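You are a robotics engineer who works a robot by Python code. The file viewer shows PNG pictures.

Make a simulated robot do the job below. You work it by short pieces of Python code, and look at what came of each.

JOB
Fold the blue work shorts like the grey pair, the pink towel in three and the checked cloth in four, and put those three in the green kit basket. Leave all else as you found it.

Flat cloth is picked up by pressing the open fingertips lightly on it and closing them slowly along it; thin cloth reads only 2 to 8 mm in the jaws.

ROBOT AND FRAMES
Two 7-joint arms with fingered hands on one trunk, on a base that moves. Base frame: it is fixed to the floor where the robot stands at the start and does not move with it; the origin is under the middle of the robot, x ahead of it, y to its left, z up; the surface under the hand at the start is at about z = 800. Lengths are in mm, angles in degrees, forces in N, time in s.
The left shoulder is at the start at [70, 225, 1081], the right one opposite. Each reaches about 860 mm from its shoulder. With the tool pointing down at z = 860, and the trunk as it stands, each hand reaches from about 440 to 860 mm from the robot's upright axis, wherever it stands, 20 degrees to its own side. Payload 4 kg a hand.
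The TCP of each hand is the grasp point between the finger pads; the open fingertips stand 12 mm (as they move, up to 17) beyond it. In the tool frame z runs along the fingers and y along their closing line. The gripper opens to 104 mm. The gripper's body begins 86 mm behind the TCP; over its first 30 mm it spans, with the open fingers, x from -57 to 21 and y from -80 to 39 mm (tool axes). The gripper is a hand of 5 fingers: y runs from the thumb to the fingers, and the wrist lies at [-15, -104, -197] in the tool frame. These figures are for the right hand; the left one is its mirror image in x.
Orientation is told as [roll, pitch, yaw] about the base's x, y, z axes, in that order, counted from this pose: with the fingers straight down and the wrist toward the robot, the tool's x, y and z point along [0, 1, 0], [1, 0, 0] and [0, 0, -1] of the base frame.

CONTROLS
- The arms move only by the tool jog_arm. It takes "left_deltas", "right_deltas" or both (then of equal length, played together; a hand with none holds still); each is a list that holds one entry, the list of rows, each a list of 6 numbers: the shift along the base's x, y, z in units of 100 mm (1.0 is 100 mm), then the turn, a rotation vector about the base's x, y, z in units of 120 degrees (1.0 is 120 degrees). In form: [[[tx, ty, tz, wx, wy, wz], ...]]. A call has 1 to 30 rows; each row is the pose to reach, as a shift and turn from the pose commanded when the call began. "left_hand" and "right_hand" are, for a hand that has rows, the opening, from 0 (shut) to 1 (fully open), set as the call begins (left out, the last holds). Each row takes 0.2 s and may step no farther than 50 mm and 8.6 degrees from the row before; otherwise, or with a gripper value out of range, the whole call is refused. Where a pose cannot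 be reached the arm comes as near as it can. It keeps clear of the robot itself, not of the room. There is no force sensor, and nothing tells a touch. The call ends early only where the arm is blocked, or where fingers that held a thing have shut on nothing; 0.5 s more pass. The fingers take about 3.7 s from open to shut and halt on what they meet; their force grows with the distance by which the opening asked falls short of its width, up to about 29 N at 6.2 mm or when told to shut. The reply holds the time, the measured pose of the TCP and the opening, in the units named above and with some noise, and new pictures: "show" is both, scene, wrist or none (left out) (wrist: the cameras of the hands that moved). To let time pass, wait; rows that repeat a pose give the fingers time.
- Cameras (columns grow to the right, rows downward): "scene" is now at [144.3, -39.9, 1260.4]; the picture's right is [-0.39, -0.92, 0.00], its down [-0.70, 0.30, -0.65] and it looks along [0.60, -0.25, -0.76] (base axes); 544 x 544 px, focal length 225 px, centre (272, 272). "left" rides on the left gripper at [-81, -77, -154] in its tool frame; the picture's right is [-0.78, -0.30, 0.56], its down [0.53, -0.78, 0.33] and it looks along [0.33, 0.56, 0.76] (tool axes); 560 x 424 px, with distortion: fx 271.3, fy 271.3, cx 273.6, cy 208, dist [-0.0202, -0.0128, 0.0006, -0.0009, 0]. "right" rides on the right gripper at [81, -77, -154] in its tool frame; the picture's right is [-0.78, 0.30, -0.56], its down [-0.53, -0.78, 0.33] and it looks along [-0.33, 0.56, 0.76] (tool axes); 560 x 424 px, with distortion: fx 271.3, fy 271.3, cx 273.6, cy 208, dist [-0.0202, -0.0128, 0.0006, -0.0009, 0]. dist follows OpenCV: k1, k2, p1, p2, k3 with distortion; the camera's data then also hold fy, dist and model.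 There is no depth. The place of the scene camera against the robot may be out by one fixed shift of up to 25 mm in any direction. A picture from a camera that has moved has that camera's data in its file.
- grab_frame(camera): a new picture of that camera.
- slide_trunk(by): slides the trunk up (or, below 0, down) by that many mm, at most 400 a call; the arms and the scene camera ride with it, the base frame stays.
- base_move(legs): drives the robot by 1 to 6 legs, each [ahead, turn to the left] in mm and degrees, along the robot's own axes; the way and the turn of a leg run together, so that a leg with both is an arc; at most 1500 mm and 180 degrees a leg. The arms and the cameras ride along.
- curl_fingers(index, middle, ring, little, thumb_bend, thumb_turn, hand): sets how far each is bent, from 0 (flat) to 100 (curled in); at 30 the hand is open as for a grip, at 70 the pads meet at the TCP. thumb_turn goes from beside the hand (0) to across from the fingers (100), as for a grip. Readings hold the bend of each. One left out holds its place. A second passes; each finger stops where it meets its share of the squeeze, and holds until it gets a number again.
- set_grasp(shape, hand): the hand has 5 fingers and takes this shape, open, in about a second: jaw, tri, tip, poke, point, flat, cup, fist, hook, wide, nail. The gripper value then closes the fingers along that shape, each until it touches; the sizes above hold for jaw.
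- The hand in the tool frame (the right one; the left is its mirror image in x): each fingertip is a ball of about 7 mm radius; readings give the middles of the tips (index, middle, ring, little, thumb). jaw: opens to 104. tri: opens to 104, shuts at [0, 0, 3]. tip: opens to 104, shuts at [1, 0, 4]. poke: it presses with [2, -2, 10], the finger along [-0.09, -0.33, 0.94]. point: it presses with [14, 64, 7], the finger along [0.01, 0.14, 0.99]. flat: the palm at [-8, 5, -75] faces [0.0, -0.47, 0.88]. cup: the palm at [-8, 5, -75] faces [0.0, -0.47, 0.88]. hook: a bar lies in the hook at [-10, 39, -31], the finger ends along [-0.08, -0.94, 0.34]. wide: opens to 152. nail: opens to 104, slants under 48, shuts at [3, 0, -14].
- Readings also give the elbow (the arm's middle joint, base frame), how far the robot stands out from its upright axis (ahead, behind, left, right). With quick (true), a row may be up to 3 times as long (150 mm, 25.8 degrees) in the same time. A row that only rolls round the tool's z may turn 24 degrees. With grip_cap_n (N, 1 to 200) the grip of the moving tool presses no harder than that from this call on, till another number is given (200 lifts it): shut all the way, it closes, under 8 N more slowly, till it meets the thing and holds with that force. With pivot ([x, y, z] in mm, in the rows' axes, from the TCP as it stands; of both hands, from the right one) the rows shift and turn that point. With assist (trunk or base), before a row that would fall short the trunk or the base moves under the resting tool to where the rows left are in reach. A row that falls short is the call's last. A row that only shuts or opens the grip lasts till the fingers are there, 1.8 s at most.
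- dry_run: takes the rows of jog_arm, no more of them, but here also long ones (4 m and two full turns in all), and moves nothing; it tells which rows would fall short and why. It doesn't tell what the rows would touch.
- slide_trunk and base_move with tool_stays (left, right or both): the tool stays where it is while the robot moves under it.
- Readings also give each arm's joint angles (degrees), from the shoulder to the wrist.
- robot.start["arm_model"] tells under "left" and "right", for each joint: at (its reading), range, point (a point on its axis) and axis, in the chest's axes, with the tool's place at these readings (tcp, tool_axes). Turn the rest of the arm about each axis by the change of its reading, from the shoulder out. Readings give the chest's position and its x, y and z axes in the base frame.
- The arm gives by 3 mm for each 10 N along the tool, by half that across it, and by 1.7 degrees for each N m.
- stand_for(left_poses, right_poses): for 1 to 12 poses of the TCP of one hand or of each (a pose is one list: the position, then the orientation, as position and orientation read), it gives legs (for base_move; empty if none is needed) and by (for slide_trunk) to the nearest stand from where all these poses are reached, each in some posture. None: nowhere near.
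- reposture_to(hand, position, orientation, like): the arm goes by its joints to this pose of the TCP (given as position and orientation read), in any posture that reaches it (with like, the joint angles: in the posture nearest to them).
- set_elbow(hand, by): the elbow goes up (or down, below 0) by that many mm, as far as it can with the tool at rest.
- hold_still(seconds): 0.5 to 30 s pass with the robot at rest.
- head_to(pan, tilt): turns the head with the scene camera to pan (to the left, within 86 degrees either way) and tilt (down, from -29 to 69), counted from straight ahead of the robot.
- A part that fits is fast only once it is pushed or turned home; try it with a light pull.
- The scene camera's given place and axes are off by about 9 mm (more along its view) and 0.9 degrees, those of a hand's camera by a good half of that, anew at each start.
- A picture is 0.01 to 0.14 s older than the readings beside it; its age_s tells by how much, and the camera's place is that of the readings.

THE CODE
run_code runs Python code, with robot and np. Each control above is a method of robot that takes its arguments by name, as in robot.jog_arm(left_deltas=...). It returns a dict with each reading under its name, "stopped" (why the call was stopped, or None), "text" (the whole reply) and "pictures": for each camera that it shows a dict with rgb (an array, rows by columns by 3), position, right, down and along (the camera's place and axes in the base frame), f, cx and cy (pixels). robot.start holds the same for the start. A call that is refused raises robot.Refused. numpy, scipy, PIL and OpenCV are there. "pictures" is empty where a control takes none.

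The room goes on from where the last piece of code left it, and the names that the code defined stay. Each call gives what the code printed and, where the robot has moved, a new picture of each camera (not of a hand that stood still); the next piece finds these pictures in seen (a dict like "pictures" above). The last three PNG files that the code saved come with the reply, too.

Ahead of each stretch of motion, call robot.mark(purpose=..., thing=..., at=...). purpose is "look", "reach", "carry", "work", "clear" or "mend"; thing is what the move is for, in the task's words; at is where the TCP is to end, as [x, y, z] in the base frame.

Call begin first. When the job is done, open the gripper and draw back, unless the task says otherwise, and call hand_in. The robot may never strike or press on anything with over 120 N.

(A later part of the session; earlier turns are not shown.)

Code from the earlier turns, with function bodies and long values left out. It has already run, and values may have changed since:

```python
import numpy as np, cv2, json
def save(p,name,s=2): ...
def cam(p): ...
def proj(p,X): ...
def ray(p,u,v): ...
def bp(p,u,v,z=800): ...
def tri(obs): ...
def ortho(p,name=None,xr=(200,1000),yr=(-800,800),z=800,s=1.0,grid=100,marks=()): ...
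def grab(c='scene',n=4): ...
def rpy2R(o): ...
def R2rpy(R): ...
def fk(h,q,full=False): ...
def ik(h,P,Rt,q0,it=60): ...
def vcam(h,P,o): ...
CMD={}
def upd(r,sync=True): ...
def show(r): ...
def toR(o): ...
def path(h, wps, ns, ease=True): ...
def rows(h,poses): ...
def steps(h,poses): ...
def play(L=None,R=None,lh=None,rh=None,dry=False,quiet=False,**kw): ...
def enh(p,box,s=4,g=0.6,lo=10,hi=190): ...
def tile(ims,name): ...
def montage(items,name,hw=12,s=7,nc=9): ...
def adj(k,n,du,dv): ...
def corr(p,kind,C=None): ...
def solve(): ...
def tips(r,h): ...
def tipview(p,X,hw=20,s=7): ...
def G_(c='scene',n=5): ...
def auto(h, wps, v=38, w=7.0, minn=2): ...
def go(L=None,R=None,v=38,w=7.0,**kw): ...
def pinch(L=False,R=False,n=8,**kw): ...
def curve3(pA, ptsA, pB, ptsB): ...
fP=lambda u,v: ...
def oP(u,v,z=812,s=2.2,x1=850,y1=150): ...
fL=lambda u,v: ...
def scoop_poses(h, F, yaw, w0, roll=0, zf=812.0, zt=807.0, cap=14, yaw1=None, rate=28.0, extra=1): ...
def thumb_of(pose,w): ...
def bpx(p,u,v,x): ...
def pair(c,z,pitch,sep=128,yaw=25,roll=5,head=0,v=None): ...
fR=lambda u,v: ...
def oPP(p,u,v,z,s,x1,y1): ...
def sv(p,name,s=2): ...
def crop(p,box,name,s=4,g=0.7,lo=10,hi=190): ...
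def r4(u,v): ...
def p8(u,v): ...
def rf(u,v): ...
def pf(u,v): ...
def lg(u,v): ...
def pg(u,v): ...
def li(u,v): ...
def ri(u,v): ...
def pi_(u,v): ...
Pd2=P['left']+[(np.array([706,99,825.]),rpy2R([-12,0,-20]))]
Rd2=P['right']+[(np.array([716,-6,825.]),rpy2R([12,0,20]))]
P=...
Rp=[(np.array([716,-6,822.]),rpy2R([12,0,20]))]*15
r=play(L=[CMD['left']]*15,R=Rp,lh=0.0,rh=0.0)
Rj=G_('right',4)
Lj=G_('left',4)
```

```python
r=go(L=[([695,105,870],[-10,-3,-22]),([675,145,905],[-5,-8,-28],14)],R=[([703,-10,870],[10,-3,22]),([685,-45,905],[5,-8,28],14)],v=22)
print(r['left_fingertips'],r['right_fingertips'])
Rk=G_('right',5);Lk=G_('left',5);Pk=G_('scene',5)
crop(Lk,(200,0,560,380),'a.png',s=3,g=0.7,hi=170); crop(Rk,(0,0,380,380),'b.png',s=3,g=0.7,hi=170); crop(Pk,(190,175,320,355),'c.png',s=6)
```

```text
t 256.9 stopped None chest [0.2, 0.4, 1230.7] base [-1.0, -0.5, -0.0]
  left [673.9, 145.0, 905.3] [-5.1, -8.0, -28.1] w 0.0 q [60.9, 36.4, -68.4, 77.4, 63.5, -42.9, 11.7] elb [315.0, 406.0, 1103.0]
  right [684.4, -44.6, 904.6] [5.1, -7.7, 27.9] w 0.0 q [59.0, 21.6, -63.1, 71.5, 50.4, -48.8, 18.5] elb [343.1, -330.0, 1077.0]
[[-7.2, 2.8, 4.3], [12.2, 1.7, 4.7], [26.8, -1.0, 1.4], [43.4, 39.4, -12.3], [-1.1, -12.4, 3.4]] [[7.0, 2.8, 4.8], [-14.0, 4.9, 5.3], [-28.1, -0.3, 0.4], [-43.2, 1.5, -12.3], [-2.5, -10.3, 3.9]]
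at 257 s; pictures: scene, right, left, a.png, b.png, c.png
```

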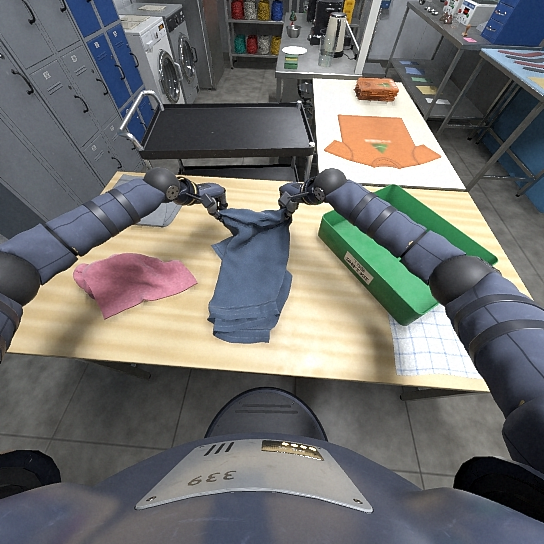

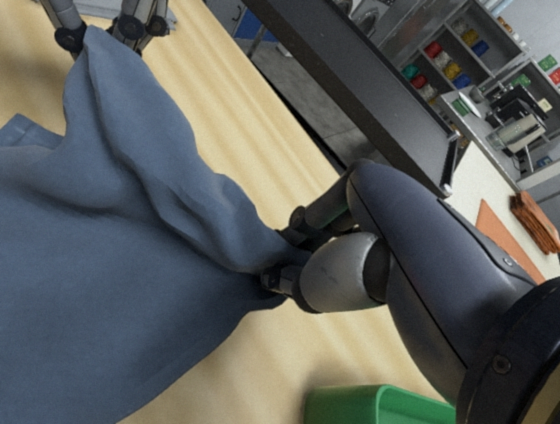

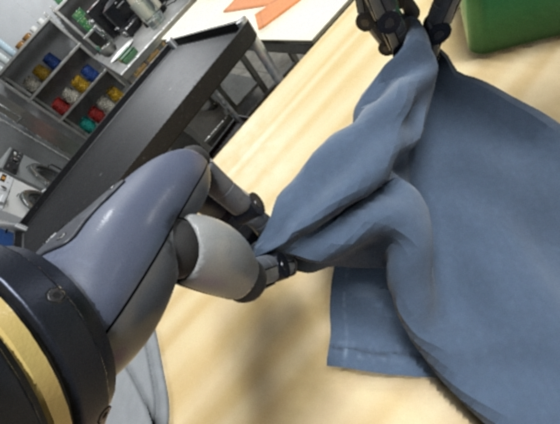

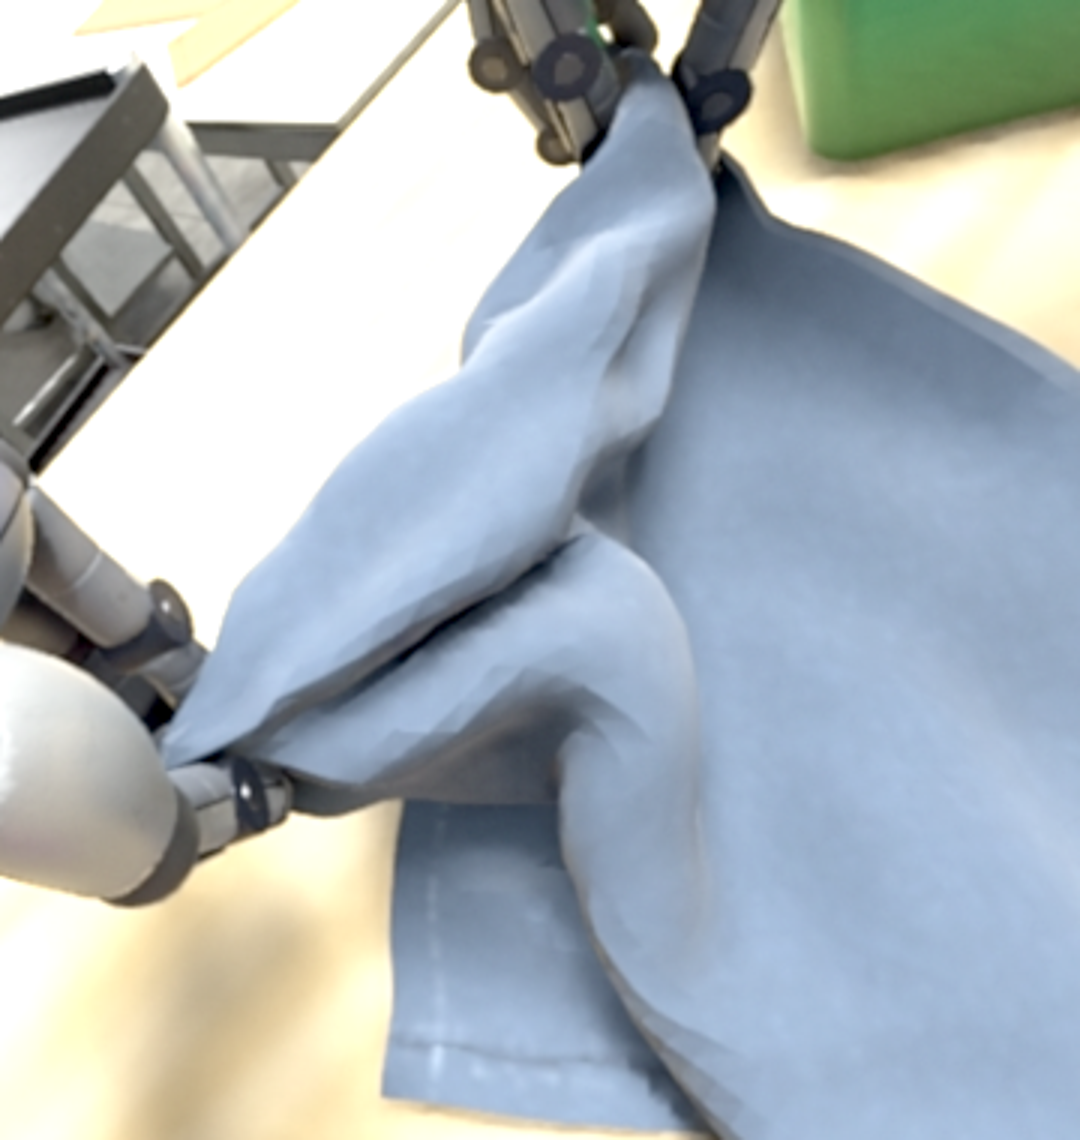

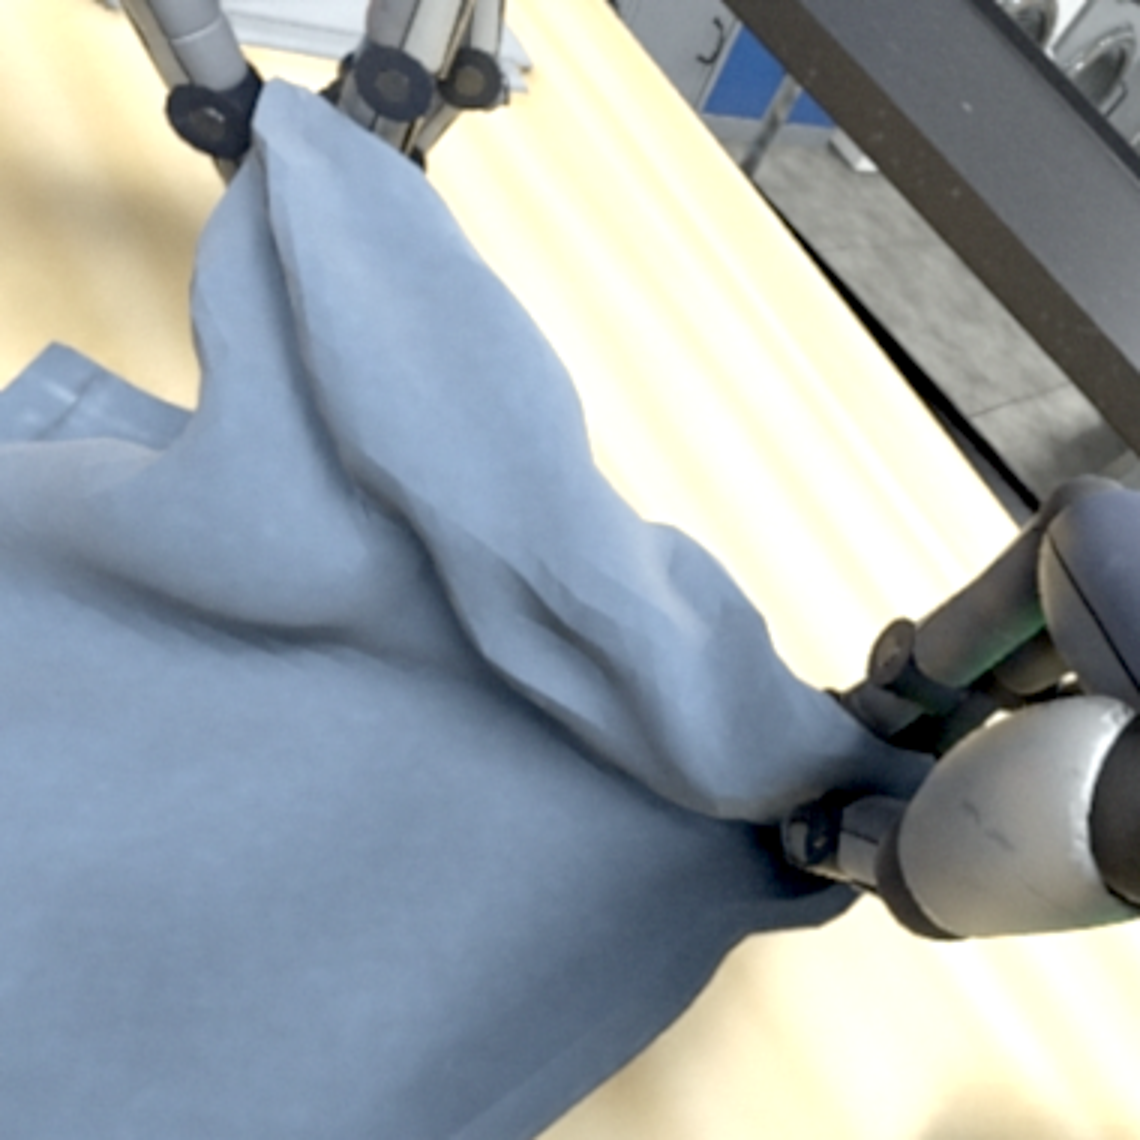

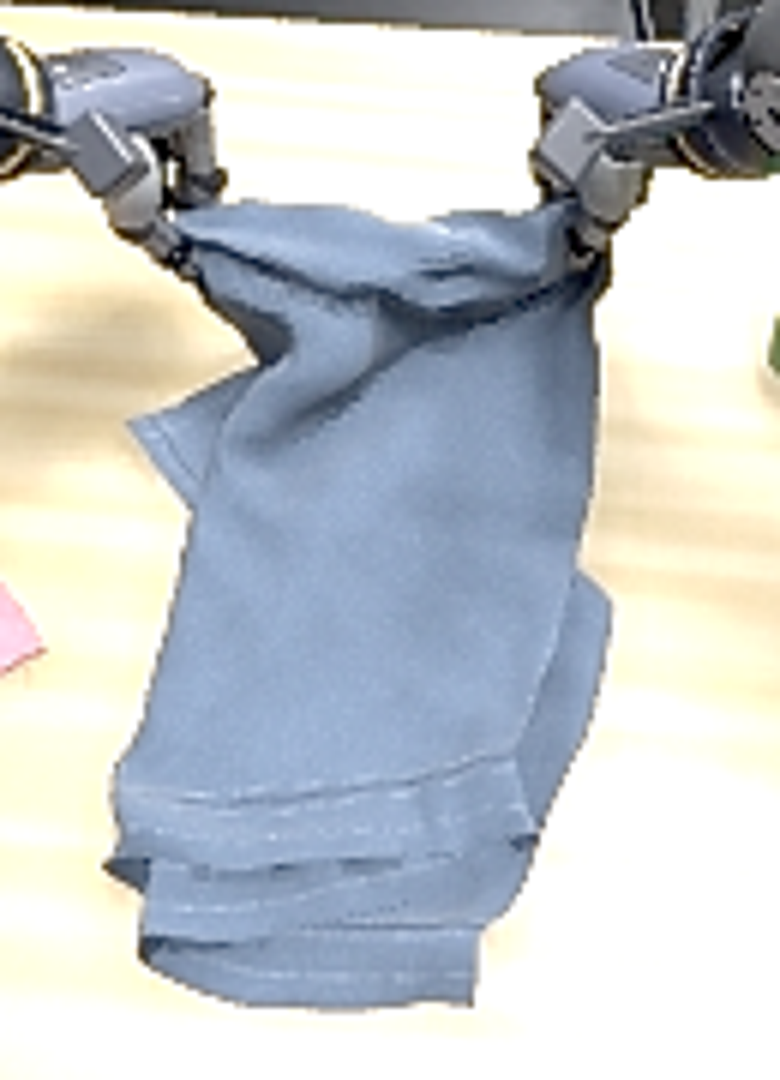

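```python
print(CMD['left'][0], CMD['right'][0])
r=go(L=[([668,172,915],[-5,-8,-30],8)],R=[([682,-62,915],[5,-8,30],8)])
print(r['left_fingertips'],r['right_fingertips'])
Rk=G_('right',5);Lk=G_('left',5);Pk=G_('scene',5)
crop(Lk,(200,0,560,380),'a.png',s=3,g=0.7,hi=170); crop(Rk,(0,0,380,380),'b.png',s=3,g=0.7,hi=170); crop(Pk,(190,175,320,355),'c.png',s=6)
```

```text
[675. 145. 905.] [685. -45. 905.]
t 258.7 stopped None chest [0.3, 0.0, 1230.7] base [-1.0, -0.5, -0.0]
  left [667.2, 169.0, 915.8] [-4.9, -7.9, -30.3] w 0.0 q [61.1, 40.0, -67.3, 78.9, 69.1, -43.6, 5.3] elb [305.0, 423.0, 1110.0]
  right [681.4, -58.2, 915.3] [5.3, -8.1, 30.2] w 0.0 q [59.4, 24.1, -62.3, 73.3, 54.7, -49.0, 14.0] elb [340.0, -344.0, 1082.0]
[[-6.5, 3.9, 3.9], [11.1, 0.9, 5.5], [26.8, -1.0, 1.4], [43.4, 39.4, -12.3], [-1.8, -11.2, 3.4]] [[6.8, 4.4, 5.7], [-14.0, 4.9, 5.3], [-28.1, -0.3, 0.4], [-43.2, 1.5, -12.3], [-2.3, -10.7, 4.5]]
at 259 s; pictures: scene, right, left, a.png, b.png, c.png
```

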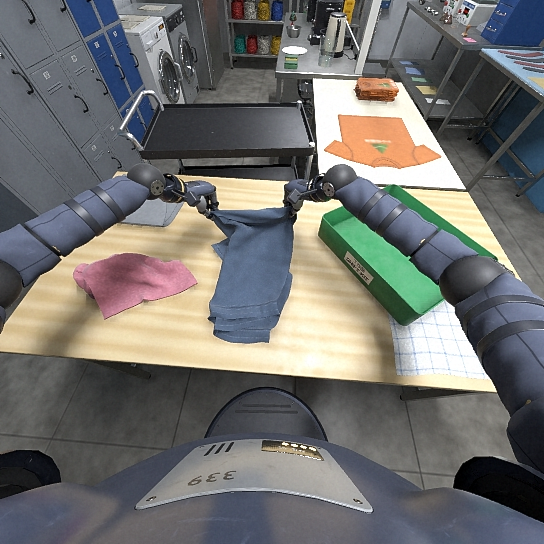

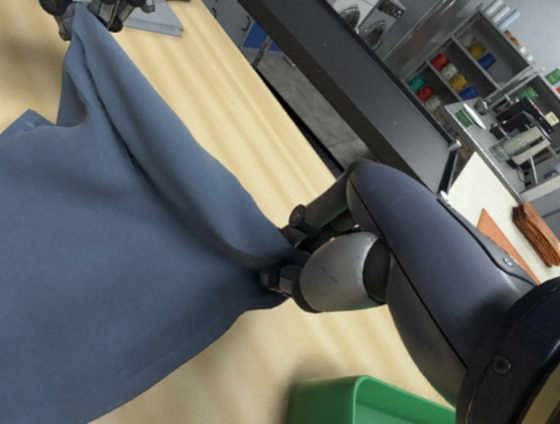

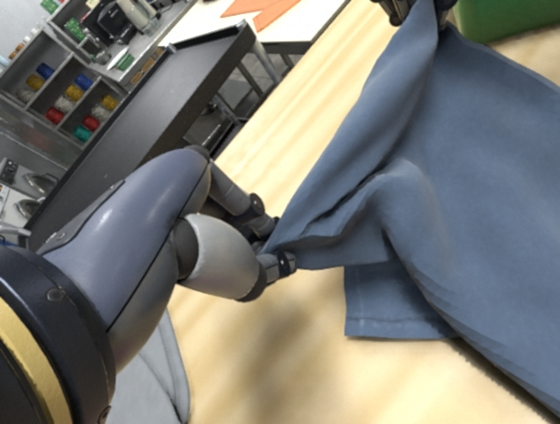

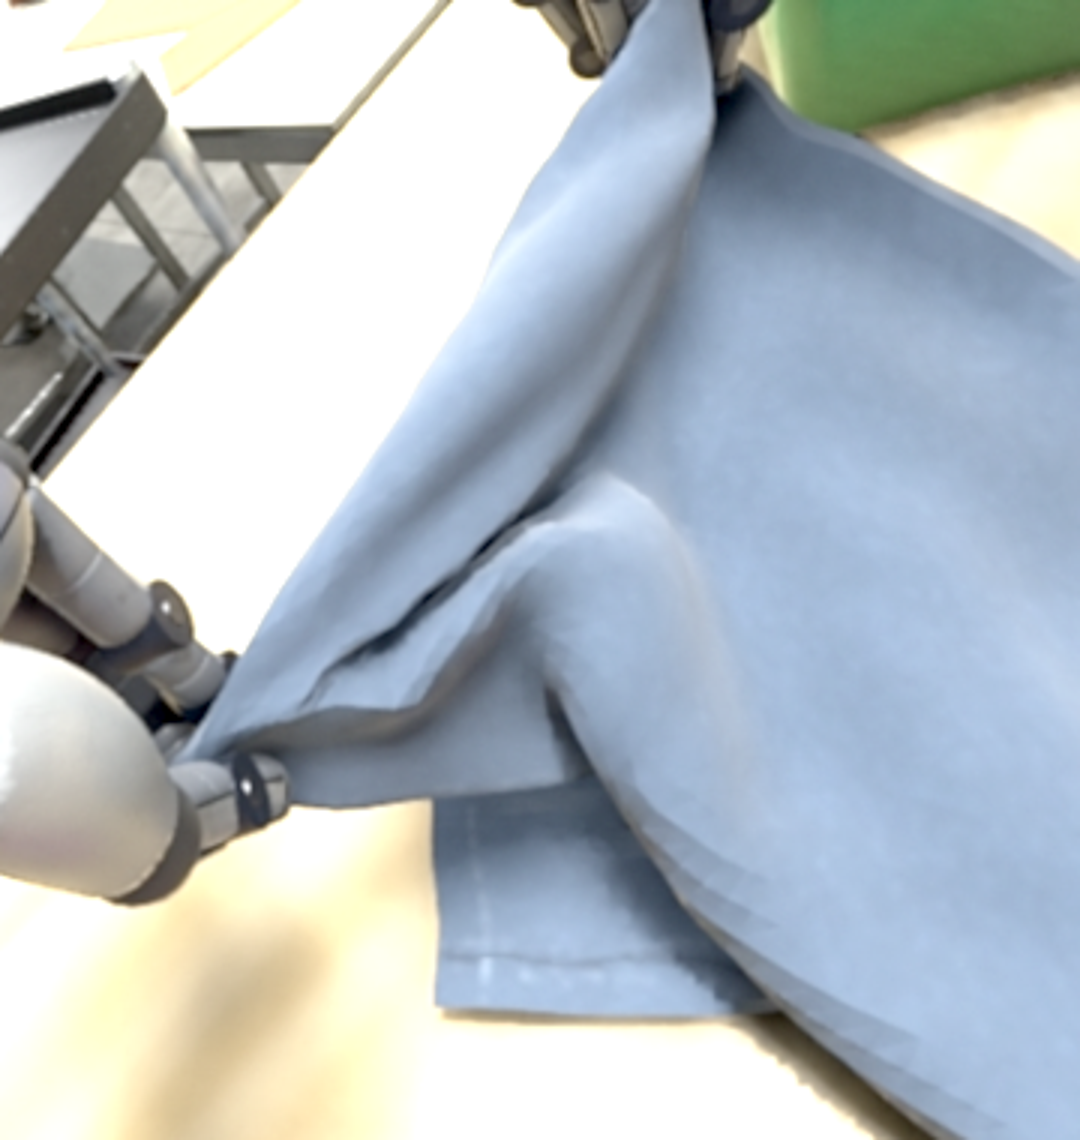

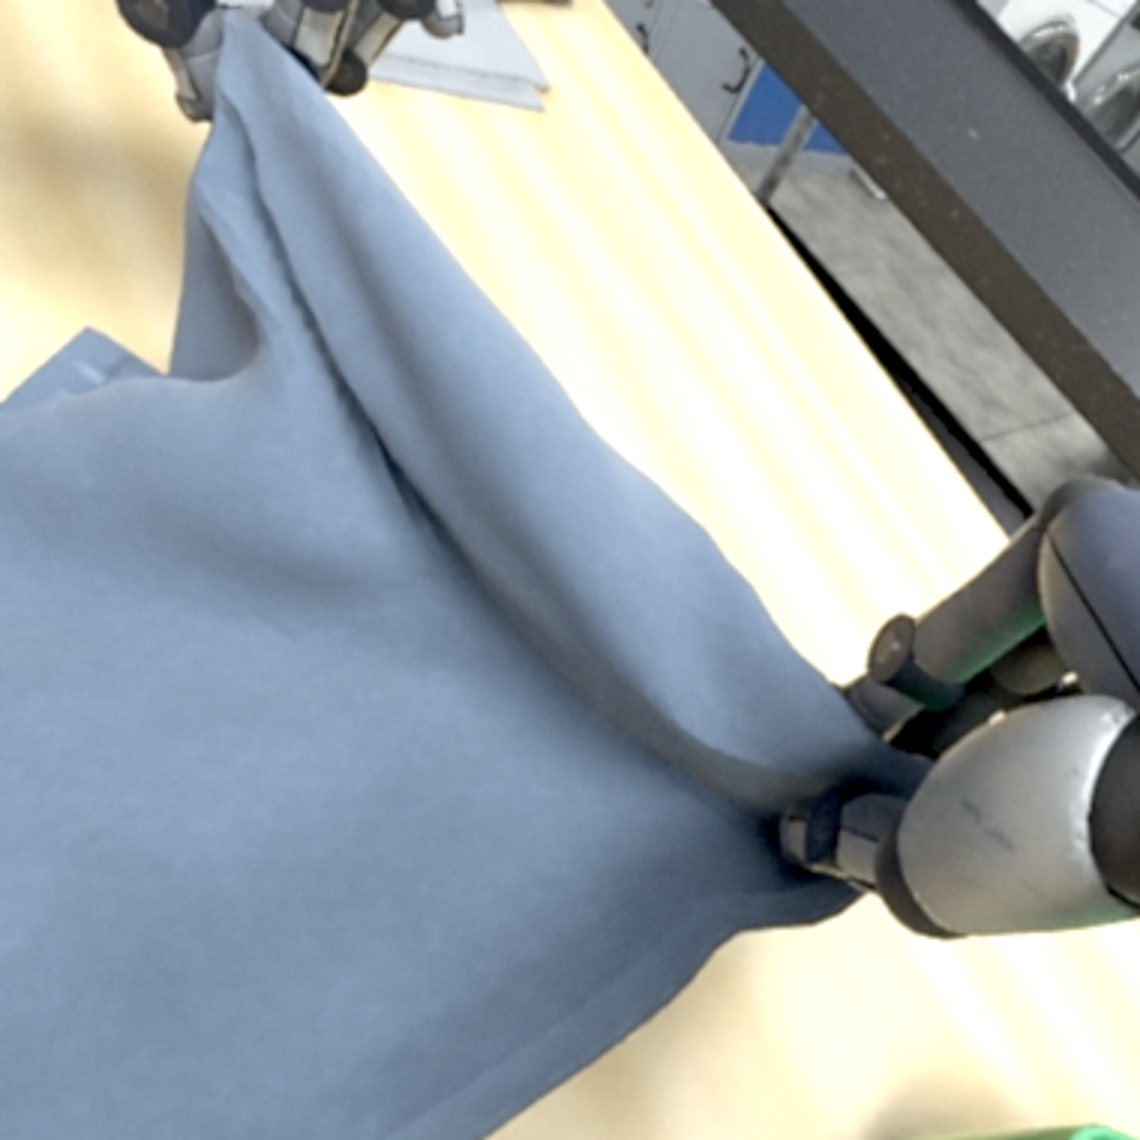

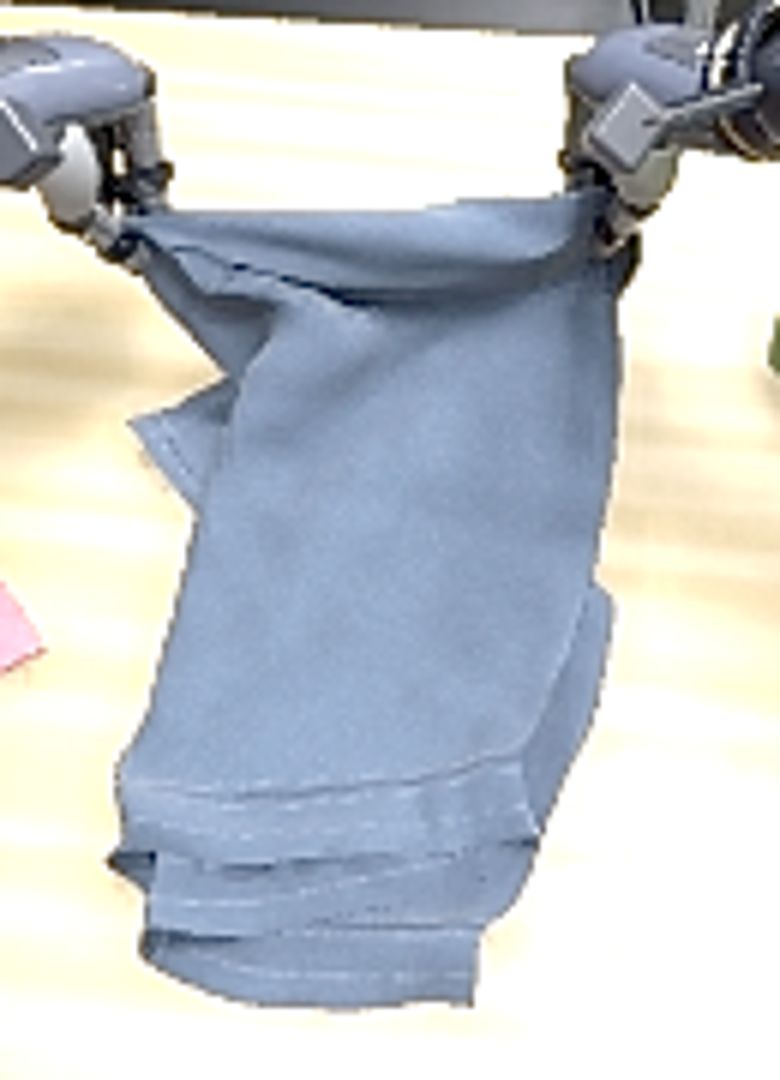

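```python
robot.mark(purpose="work",thing="blue work shorts (turn the hem flap up)",at=[485,55,845])
r=go(L=[([610,165,945],[-5,-8,-30]),([530,165,910],[-5,-3,-30]),([485,165,848],[-5,0,-30])],R=[([615,-50,945],[5,-8,30]),([530,-50,910],[5,-3,30]),([485,-50,848],[5,0,30])],v=28)
print(r['left_fingertips'],r['right_fingertips'])
Rl=G_('right',5);Ll=G_('left',5);Pl=G_('scene',5)
crop(Ll,(200,0,560,380),'a.png',s=3,g=0.7,hi=170); crop(Rl,(0,0,380,380),'b.png',s=3,g=0.7,hi=170); crop(Pl,(190,195,320,355),'c.png',s=7)
```

```text
t 261.4 stopped None chest [0.3, -0.0, 1232.1] base [-1.0, -0.5, -0.0]
  left [484.0, 164.6, 847.6] [-4.9, 0.2, -30.1] w 0.0 q [46.0, 55.2, -71.4, 112.5, 45.6, -47.5, 33.5] elb [221.0, 485.0, 1095.0]
  right [484.9, -49.6, 847.4] [5.1, 0.0, 30.0] w 0.0 q [42.5, 35.9, -67.3, 109.8, 33.5, -61.6, 40.7] elb [264.0, -404.0, 1032.0]
[[-6.9, 2.7, 4.0], [11.1, 0.9, 5.5], [26.8, -1.0, 1.4], [43.4, 39.4, -12.3], [-1.8, -11.2, 3.4]] [[6.8, 4.4, 5.7], [-14.0, 4.9, 5.3], [-28.1, -0.3, 0.4], [-43.2, 1.5, -12.3], [-2.3, -10.7, 4.5]]
at 261 s; pictures: scene, right, left, a.png, b.png, c.png
```

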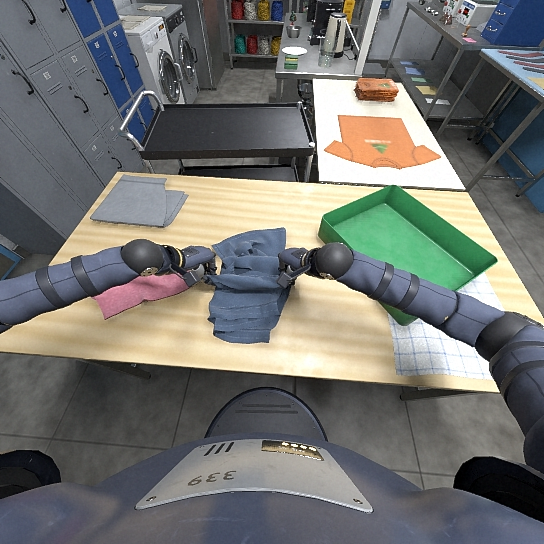

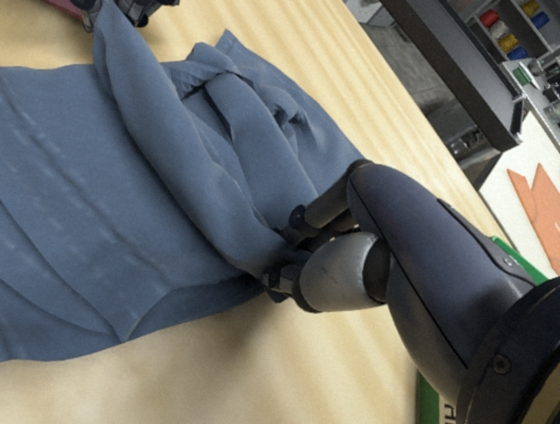

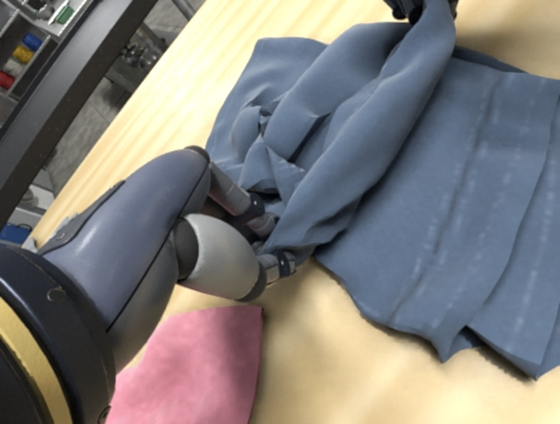

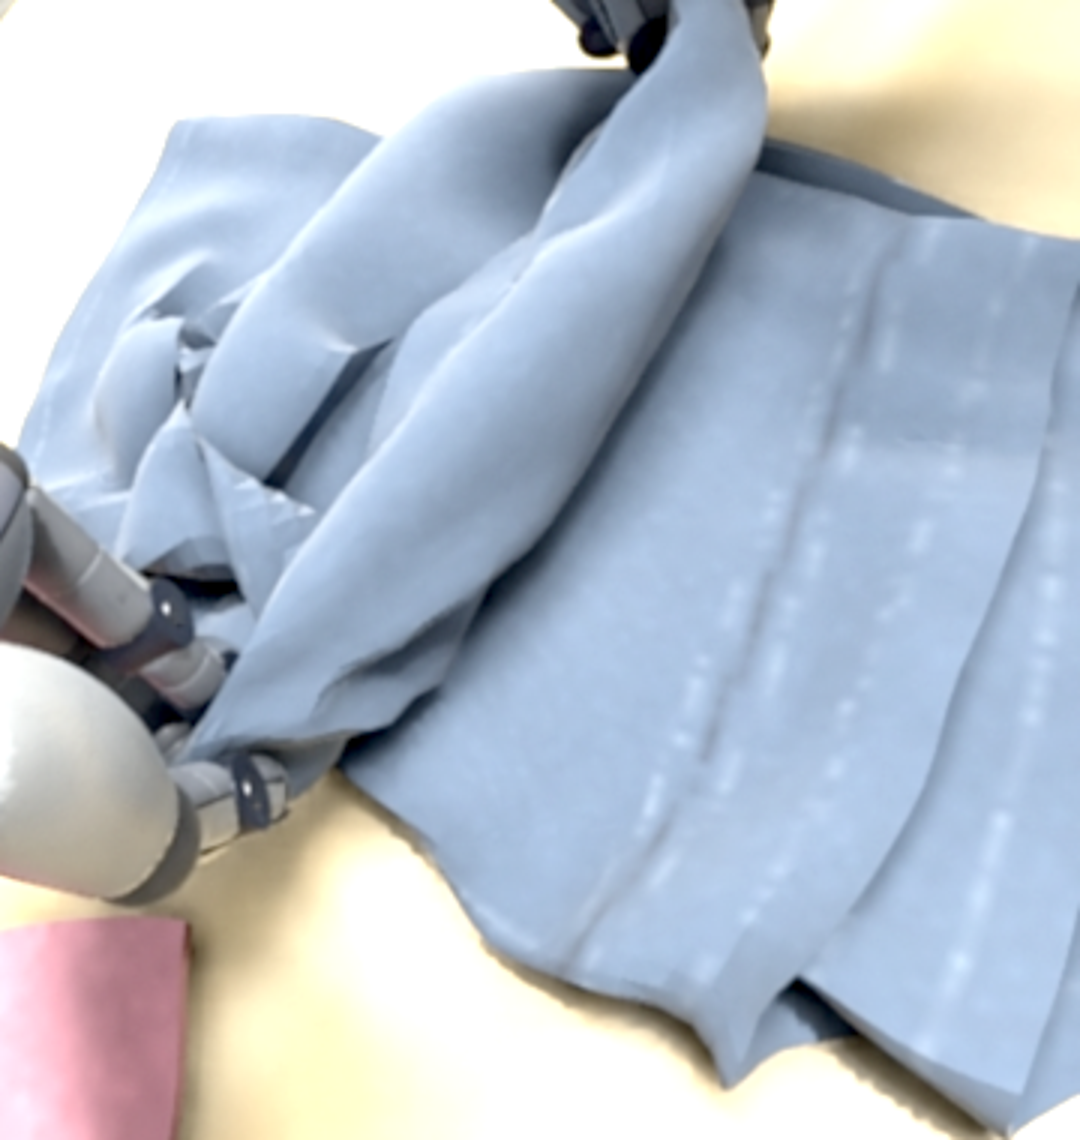

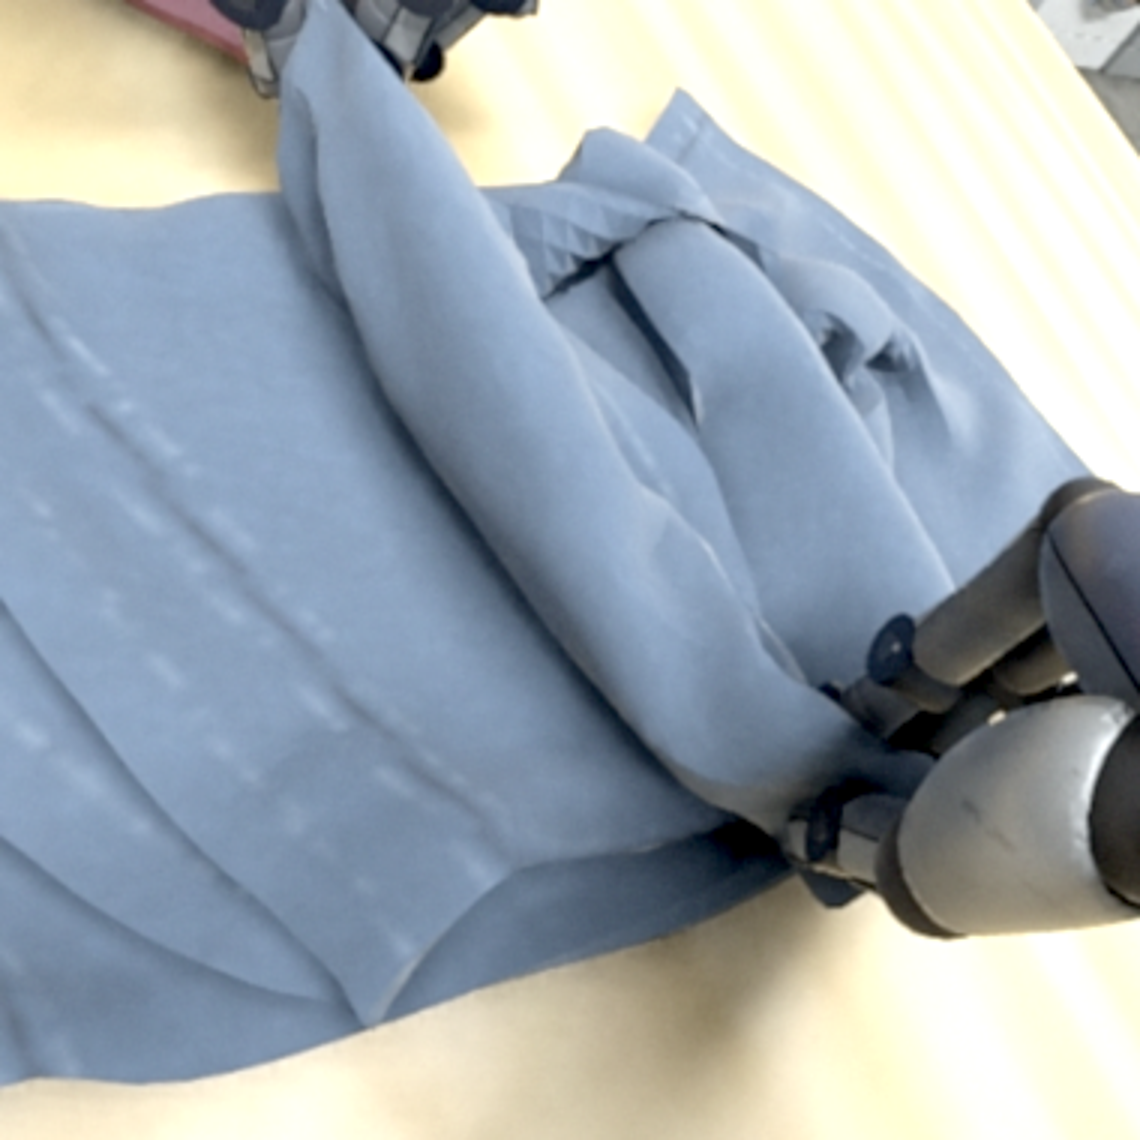

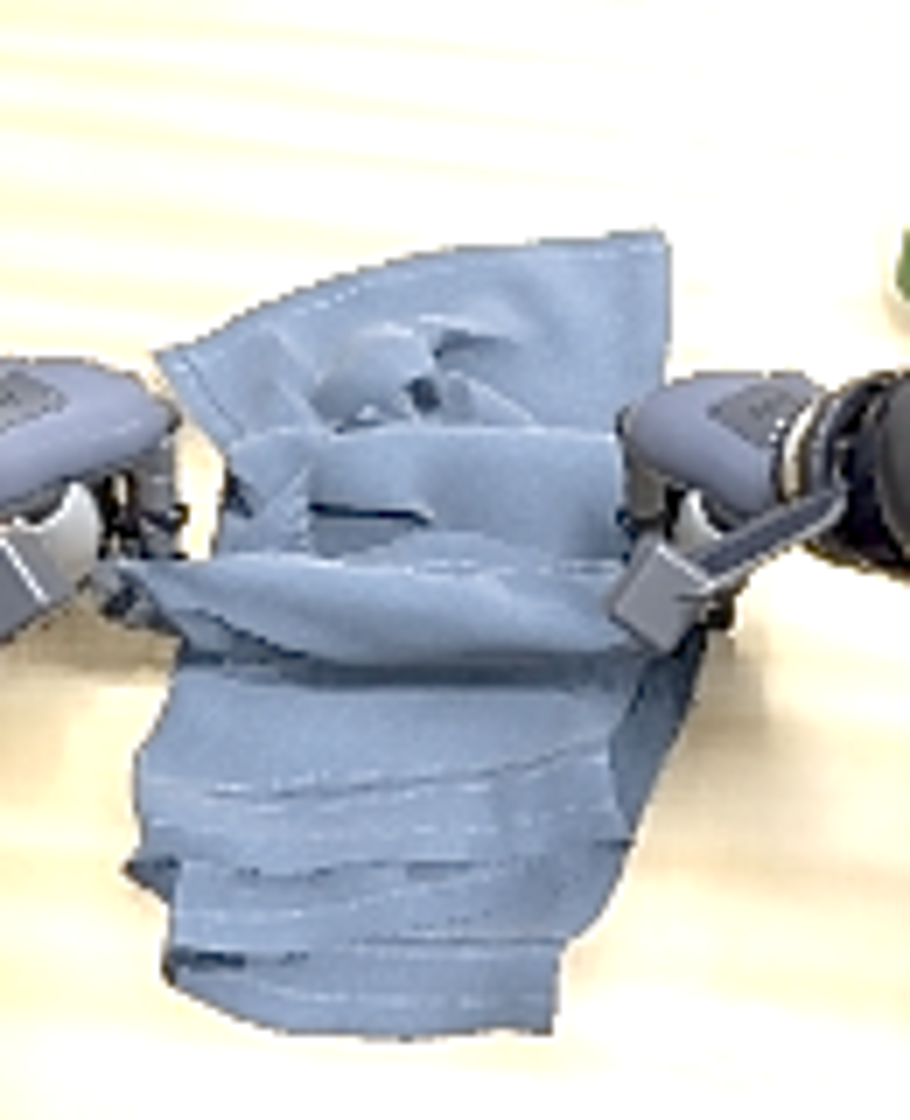

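```python
robot.mark(purpose="work",thing="blue work shorts (set the hem down, find its corners)",at=[470,55,900])
P1=go(L=[([470,165,830],[-5,0,-30],10)],R=[([470,-50,830],[5,0,30],10)],plan=True)
r=play(L=P1['left'],R=P1['right'],quiet=True)
P2=go(L=[([470,172,870],[-5,0,-32],18),([480,205,915],[-5,-3,-40])],R=[([470,-57,870],[5,0,32],18),([480,-85,915],[5,-3,40])],plan=True)
r=play(L=[CMD['left']]*7+P2['left'],R=[CMD['right']]*7+P2['right'],lh=0.65,rh=0.65)
Rm_=G_('right',6);Lm=G_('left',6);Pm=G_('scene',6)
crop(Lm,(230,30,530,330),'a.png',s=4,g=0.7,hi=170); crop(Rm_,(30,30,330,330),'b.png',s=4,g=0.7,hi=170); crop(Pm,(190,205,320,355),'c.png',s=7)
```

```text
t 266.0 stopped None chest [0.1, -0.0, 1231.2] base [-1.0, -0.5, -0.0]
  left [479.6, 204.9, 916.2] [-4.9, -2.8, -39.9] w 66.6 q [53.8, 66.4, -70.7, 116.1, 68.9, -43.4, 11.1] elb [195.0, 520.0, 1148.0]
  right [479.8, -84.5, 915.5] [5.1, -3.1, 39.8] w 67.7 q [48.8, 46.3, -64.7, 117.3, 49.8, -58.0, 28.0] elb [257.0, -451.0, 1079.0]
at 266 s; pictures: scene, right, left, a.png, b.png, c.png
```

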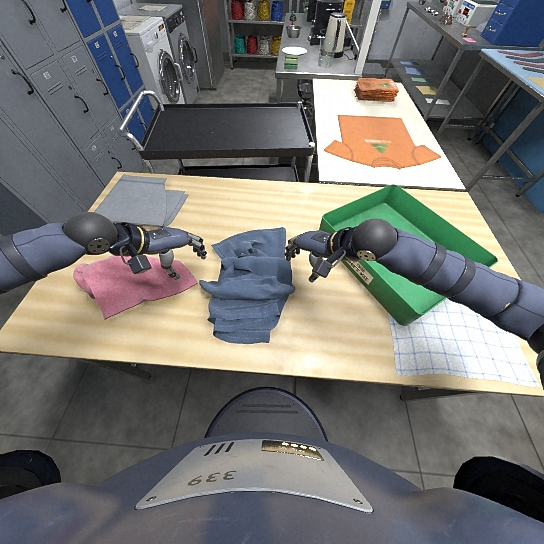

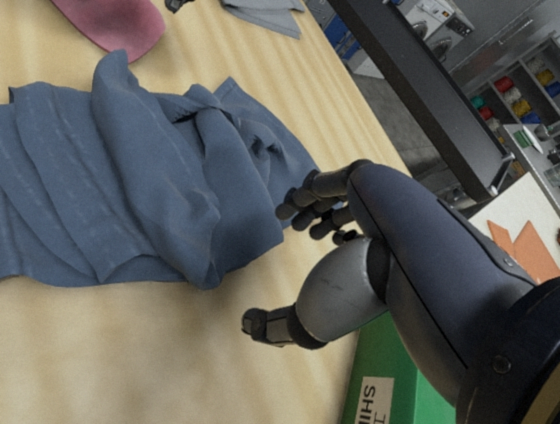

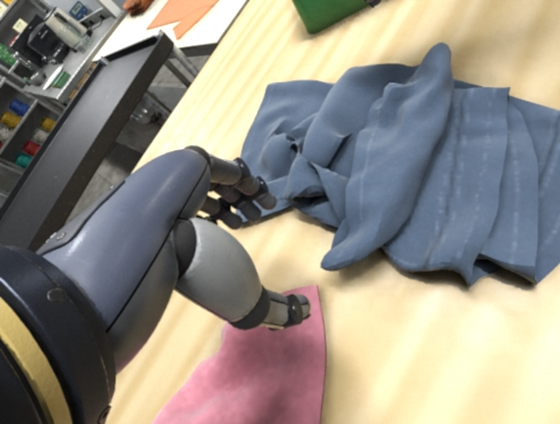

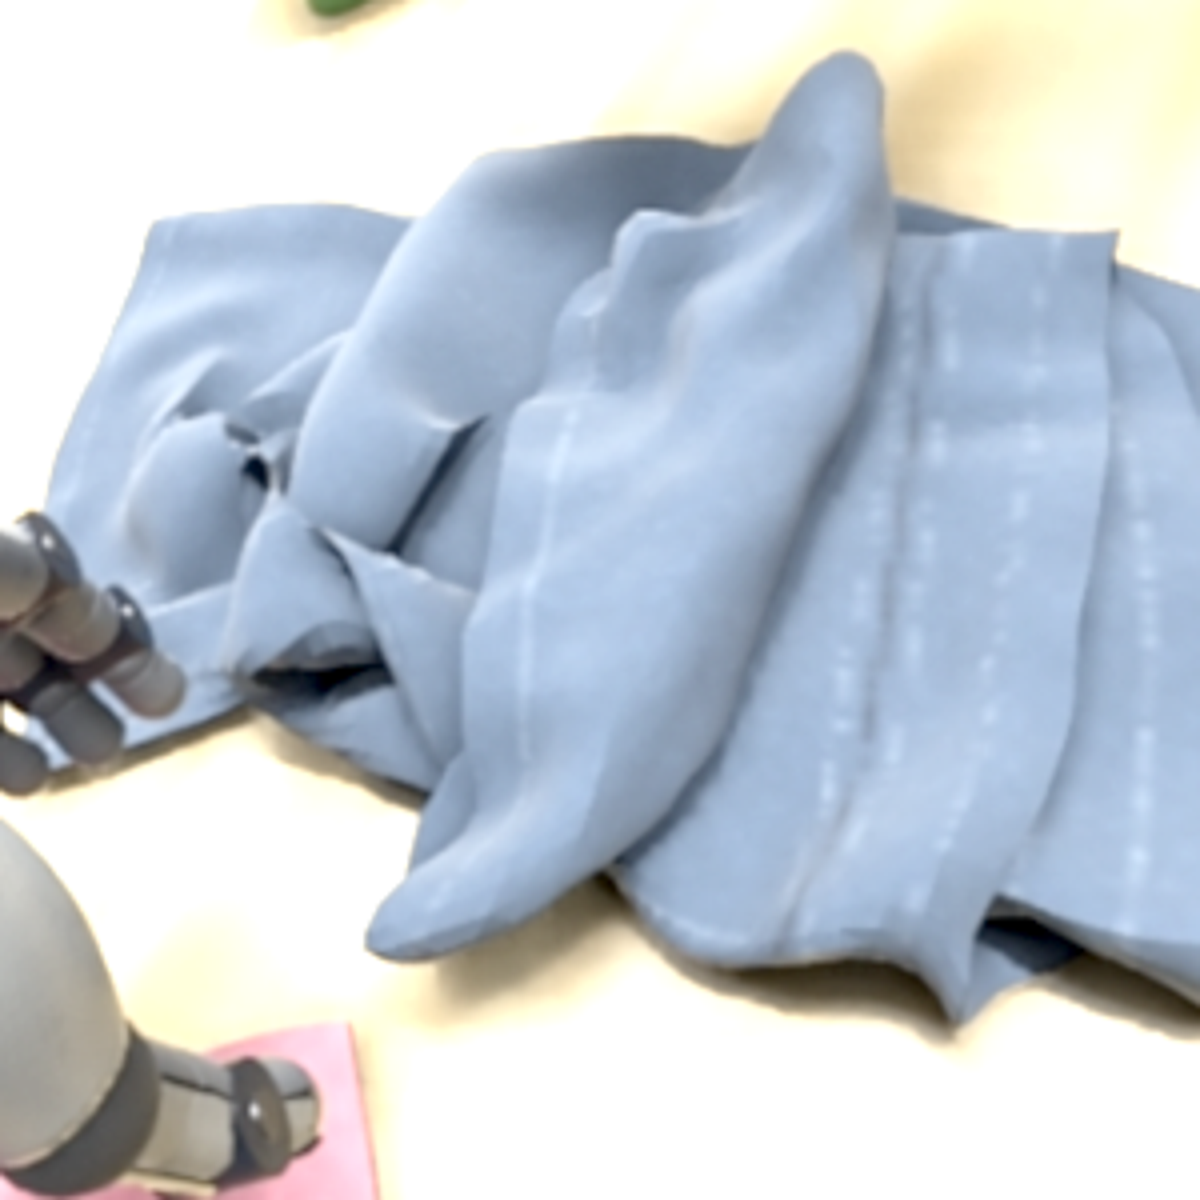

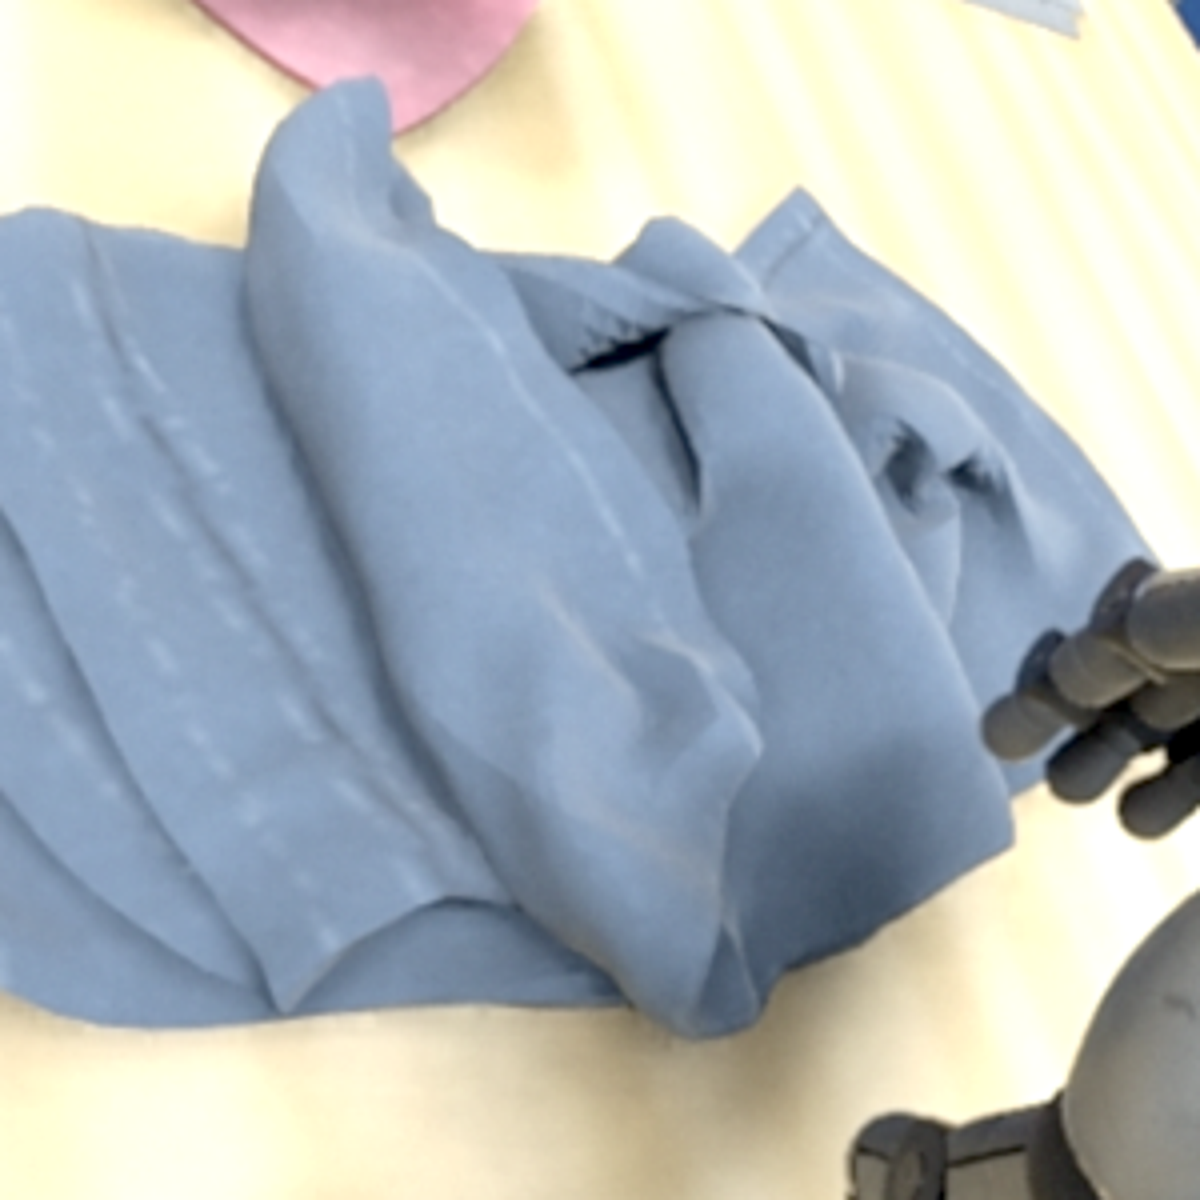

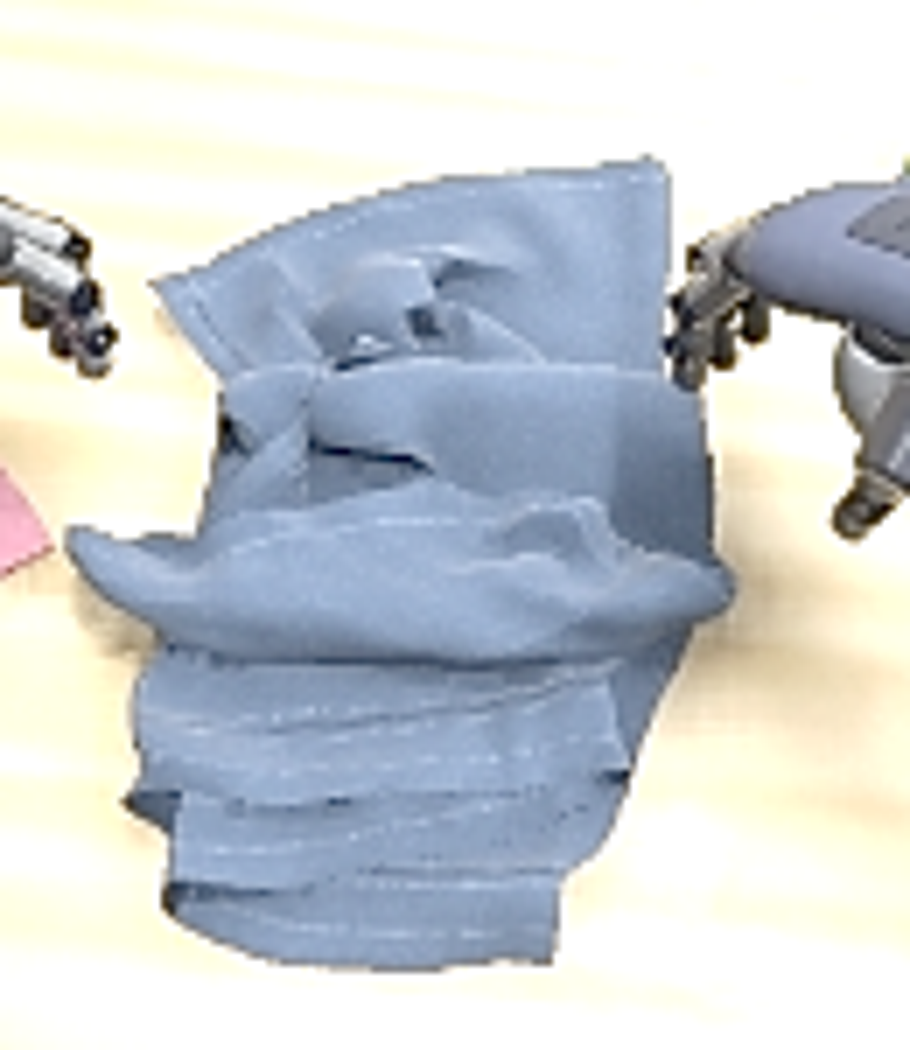

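```python
def lm(u,v): return (Lm,230+u/4-0.375,30+v/4-0.375)
def rm(u,v): return (Rm_,30+u/4-0.375,30+v/4-0.375)
def pm(u,v): return (Pm,190+u/7-0.43,205+v/7-0.43)
for n,l in [('left tip',[lm(368,940),rm(375,78),pm(68,530)]),('hem a',[lm(465,620),rm(530,310),pm(262,508)]),('hem b',[lm(515,405),rm(690,540),pm(435,480)]),('hem c',[lm(640,210),rm(760,750),pm(595,497)]),('hem d',[lm(730,200),rm(720,900),pm(650,555)]),('ear',[lm(850,52),rm(715,1035),pm(735,590)]),('fold R',[lm(480,158),rm(1012,840),pm(690,372)]),('waist up',[lm(1115,232),rm(287,1010),pm(630,775)])]:
    print(n,tri(l))
Rm_=G_('right',12)
crop(Rm_,(150,165,250,300),'a.png',s=9,g=0.8,lo=15,hi=130)
Lm=G_('left',10)
crop(Lm,(310,170,410,285),'b.png',s=9,g=0.8,lo=15,hi=150)
crop(Lm,(350,35,460,150),'c.png',s=9,g=0.8,lo=15,hi=150)
```

```text
left tip (array([477.80564206, 196.34118283, 840.21766911]), [array([-0.7,  1.2]), array([-1. , -0.6]), array([ 0.7, -0.2])])
hem a (array([489.44303087, 115.30850601, 841.65398935]), [array([-1. ,  2.3]), array([-1.8, -2.4]), array([ 1.6, -0.2])])
hem b (array([508.31611543,  45.06651329, 833.35197831]), [array([-1. ,  1.7]), array([-1. , -3.2]), array([1.6, 0.3])])
hem c (array([496.5283522 , -20.22286841, 839.41603242]), [array([-1. ,  0.2]), array([-0., -2.]), array([0.7, 0.6])])
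hem d (array([482.25368428, -45.90820442, 816.12296835]), [array([0.1, 0.7]), array([ 0.7, -4. ]), array([1.2, 0.6])])
ear (array([457.62085579, -77.41268919, 836.83509783]), [array([1. , 0.7]), array([ 0.1, -2.3]), array([ 0.7, -0.2])])
fold R (array([572.09828837, -64.36710408, 819.91768956]), [array([-1.5,  0.1]), array([ 1.6, -3.3]), array([1. , 1.7])])
waist up (array([387.07559461, -34.98754253, 815.53810749]), [array([1.2, 1.3]), array([-0.8, -0.9]), array([ 0.6, -0.6])])
at 266 s; pictures: a.png, b.png, c.png
```

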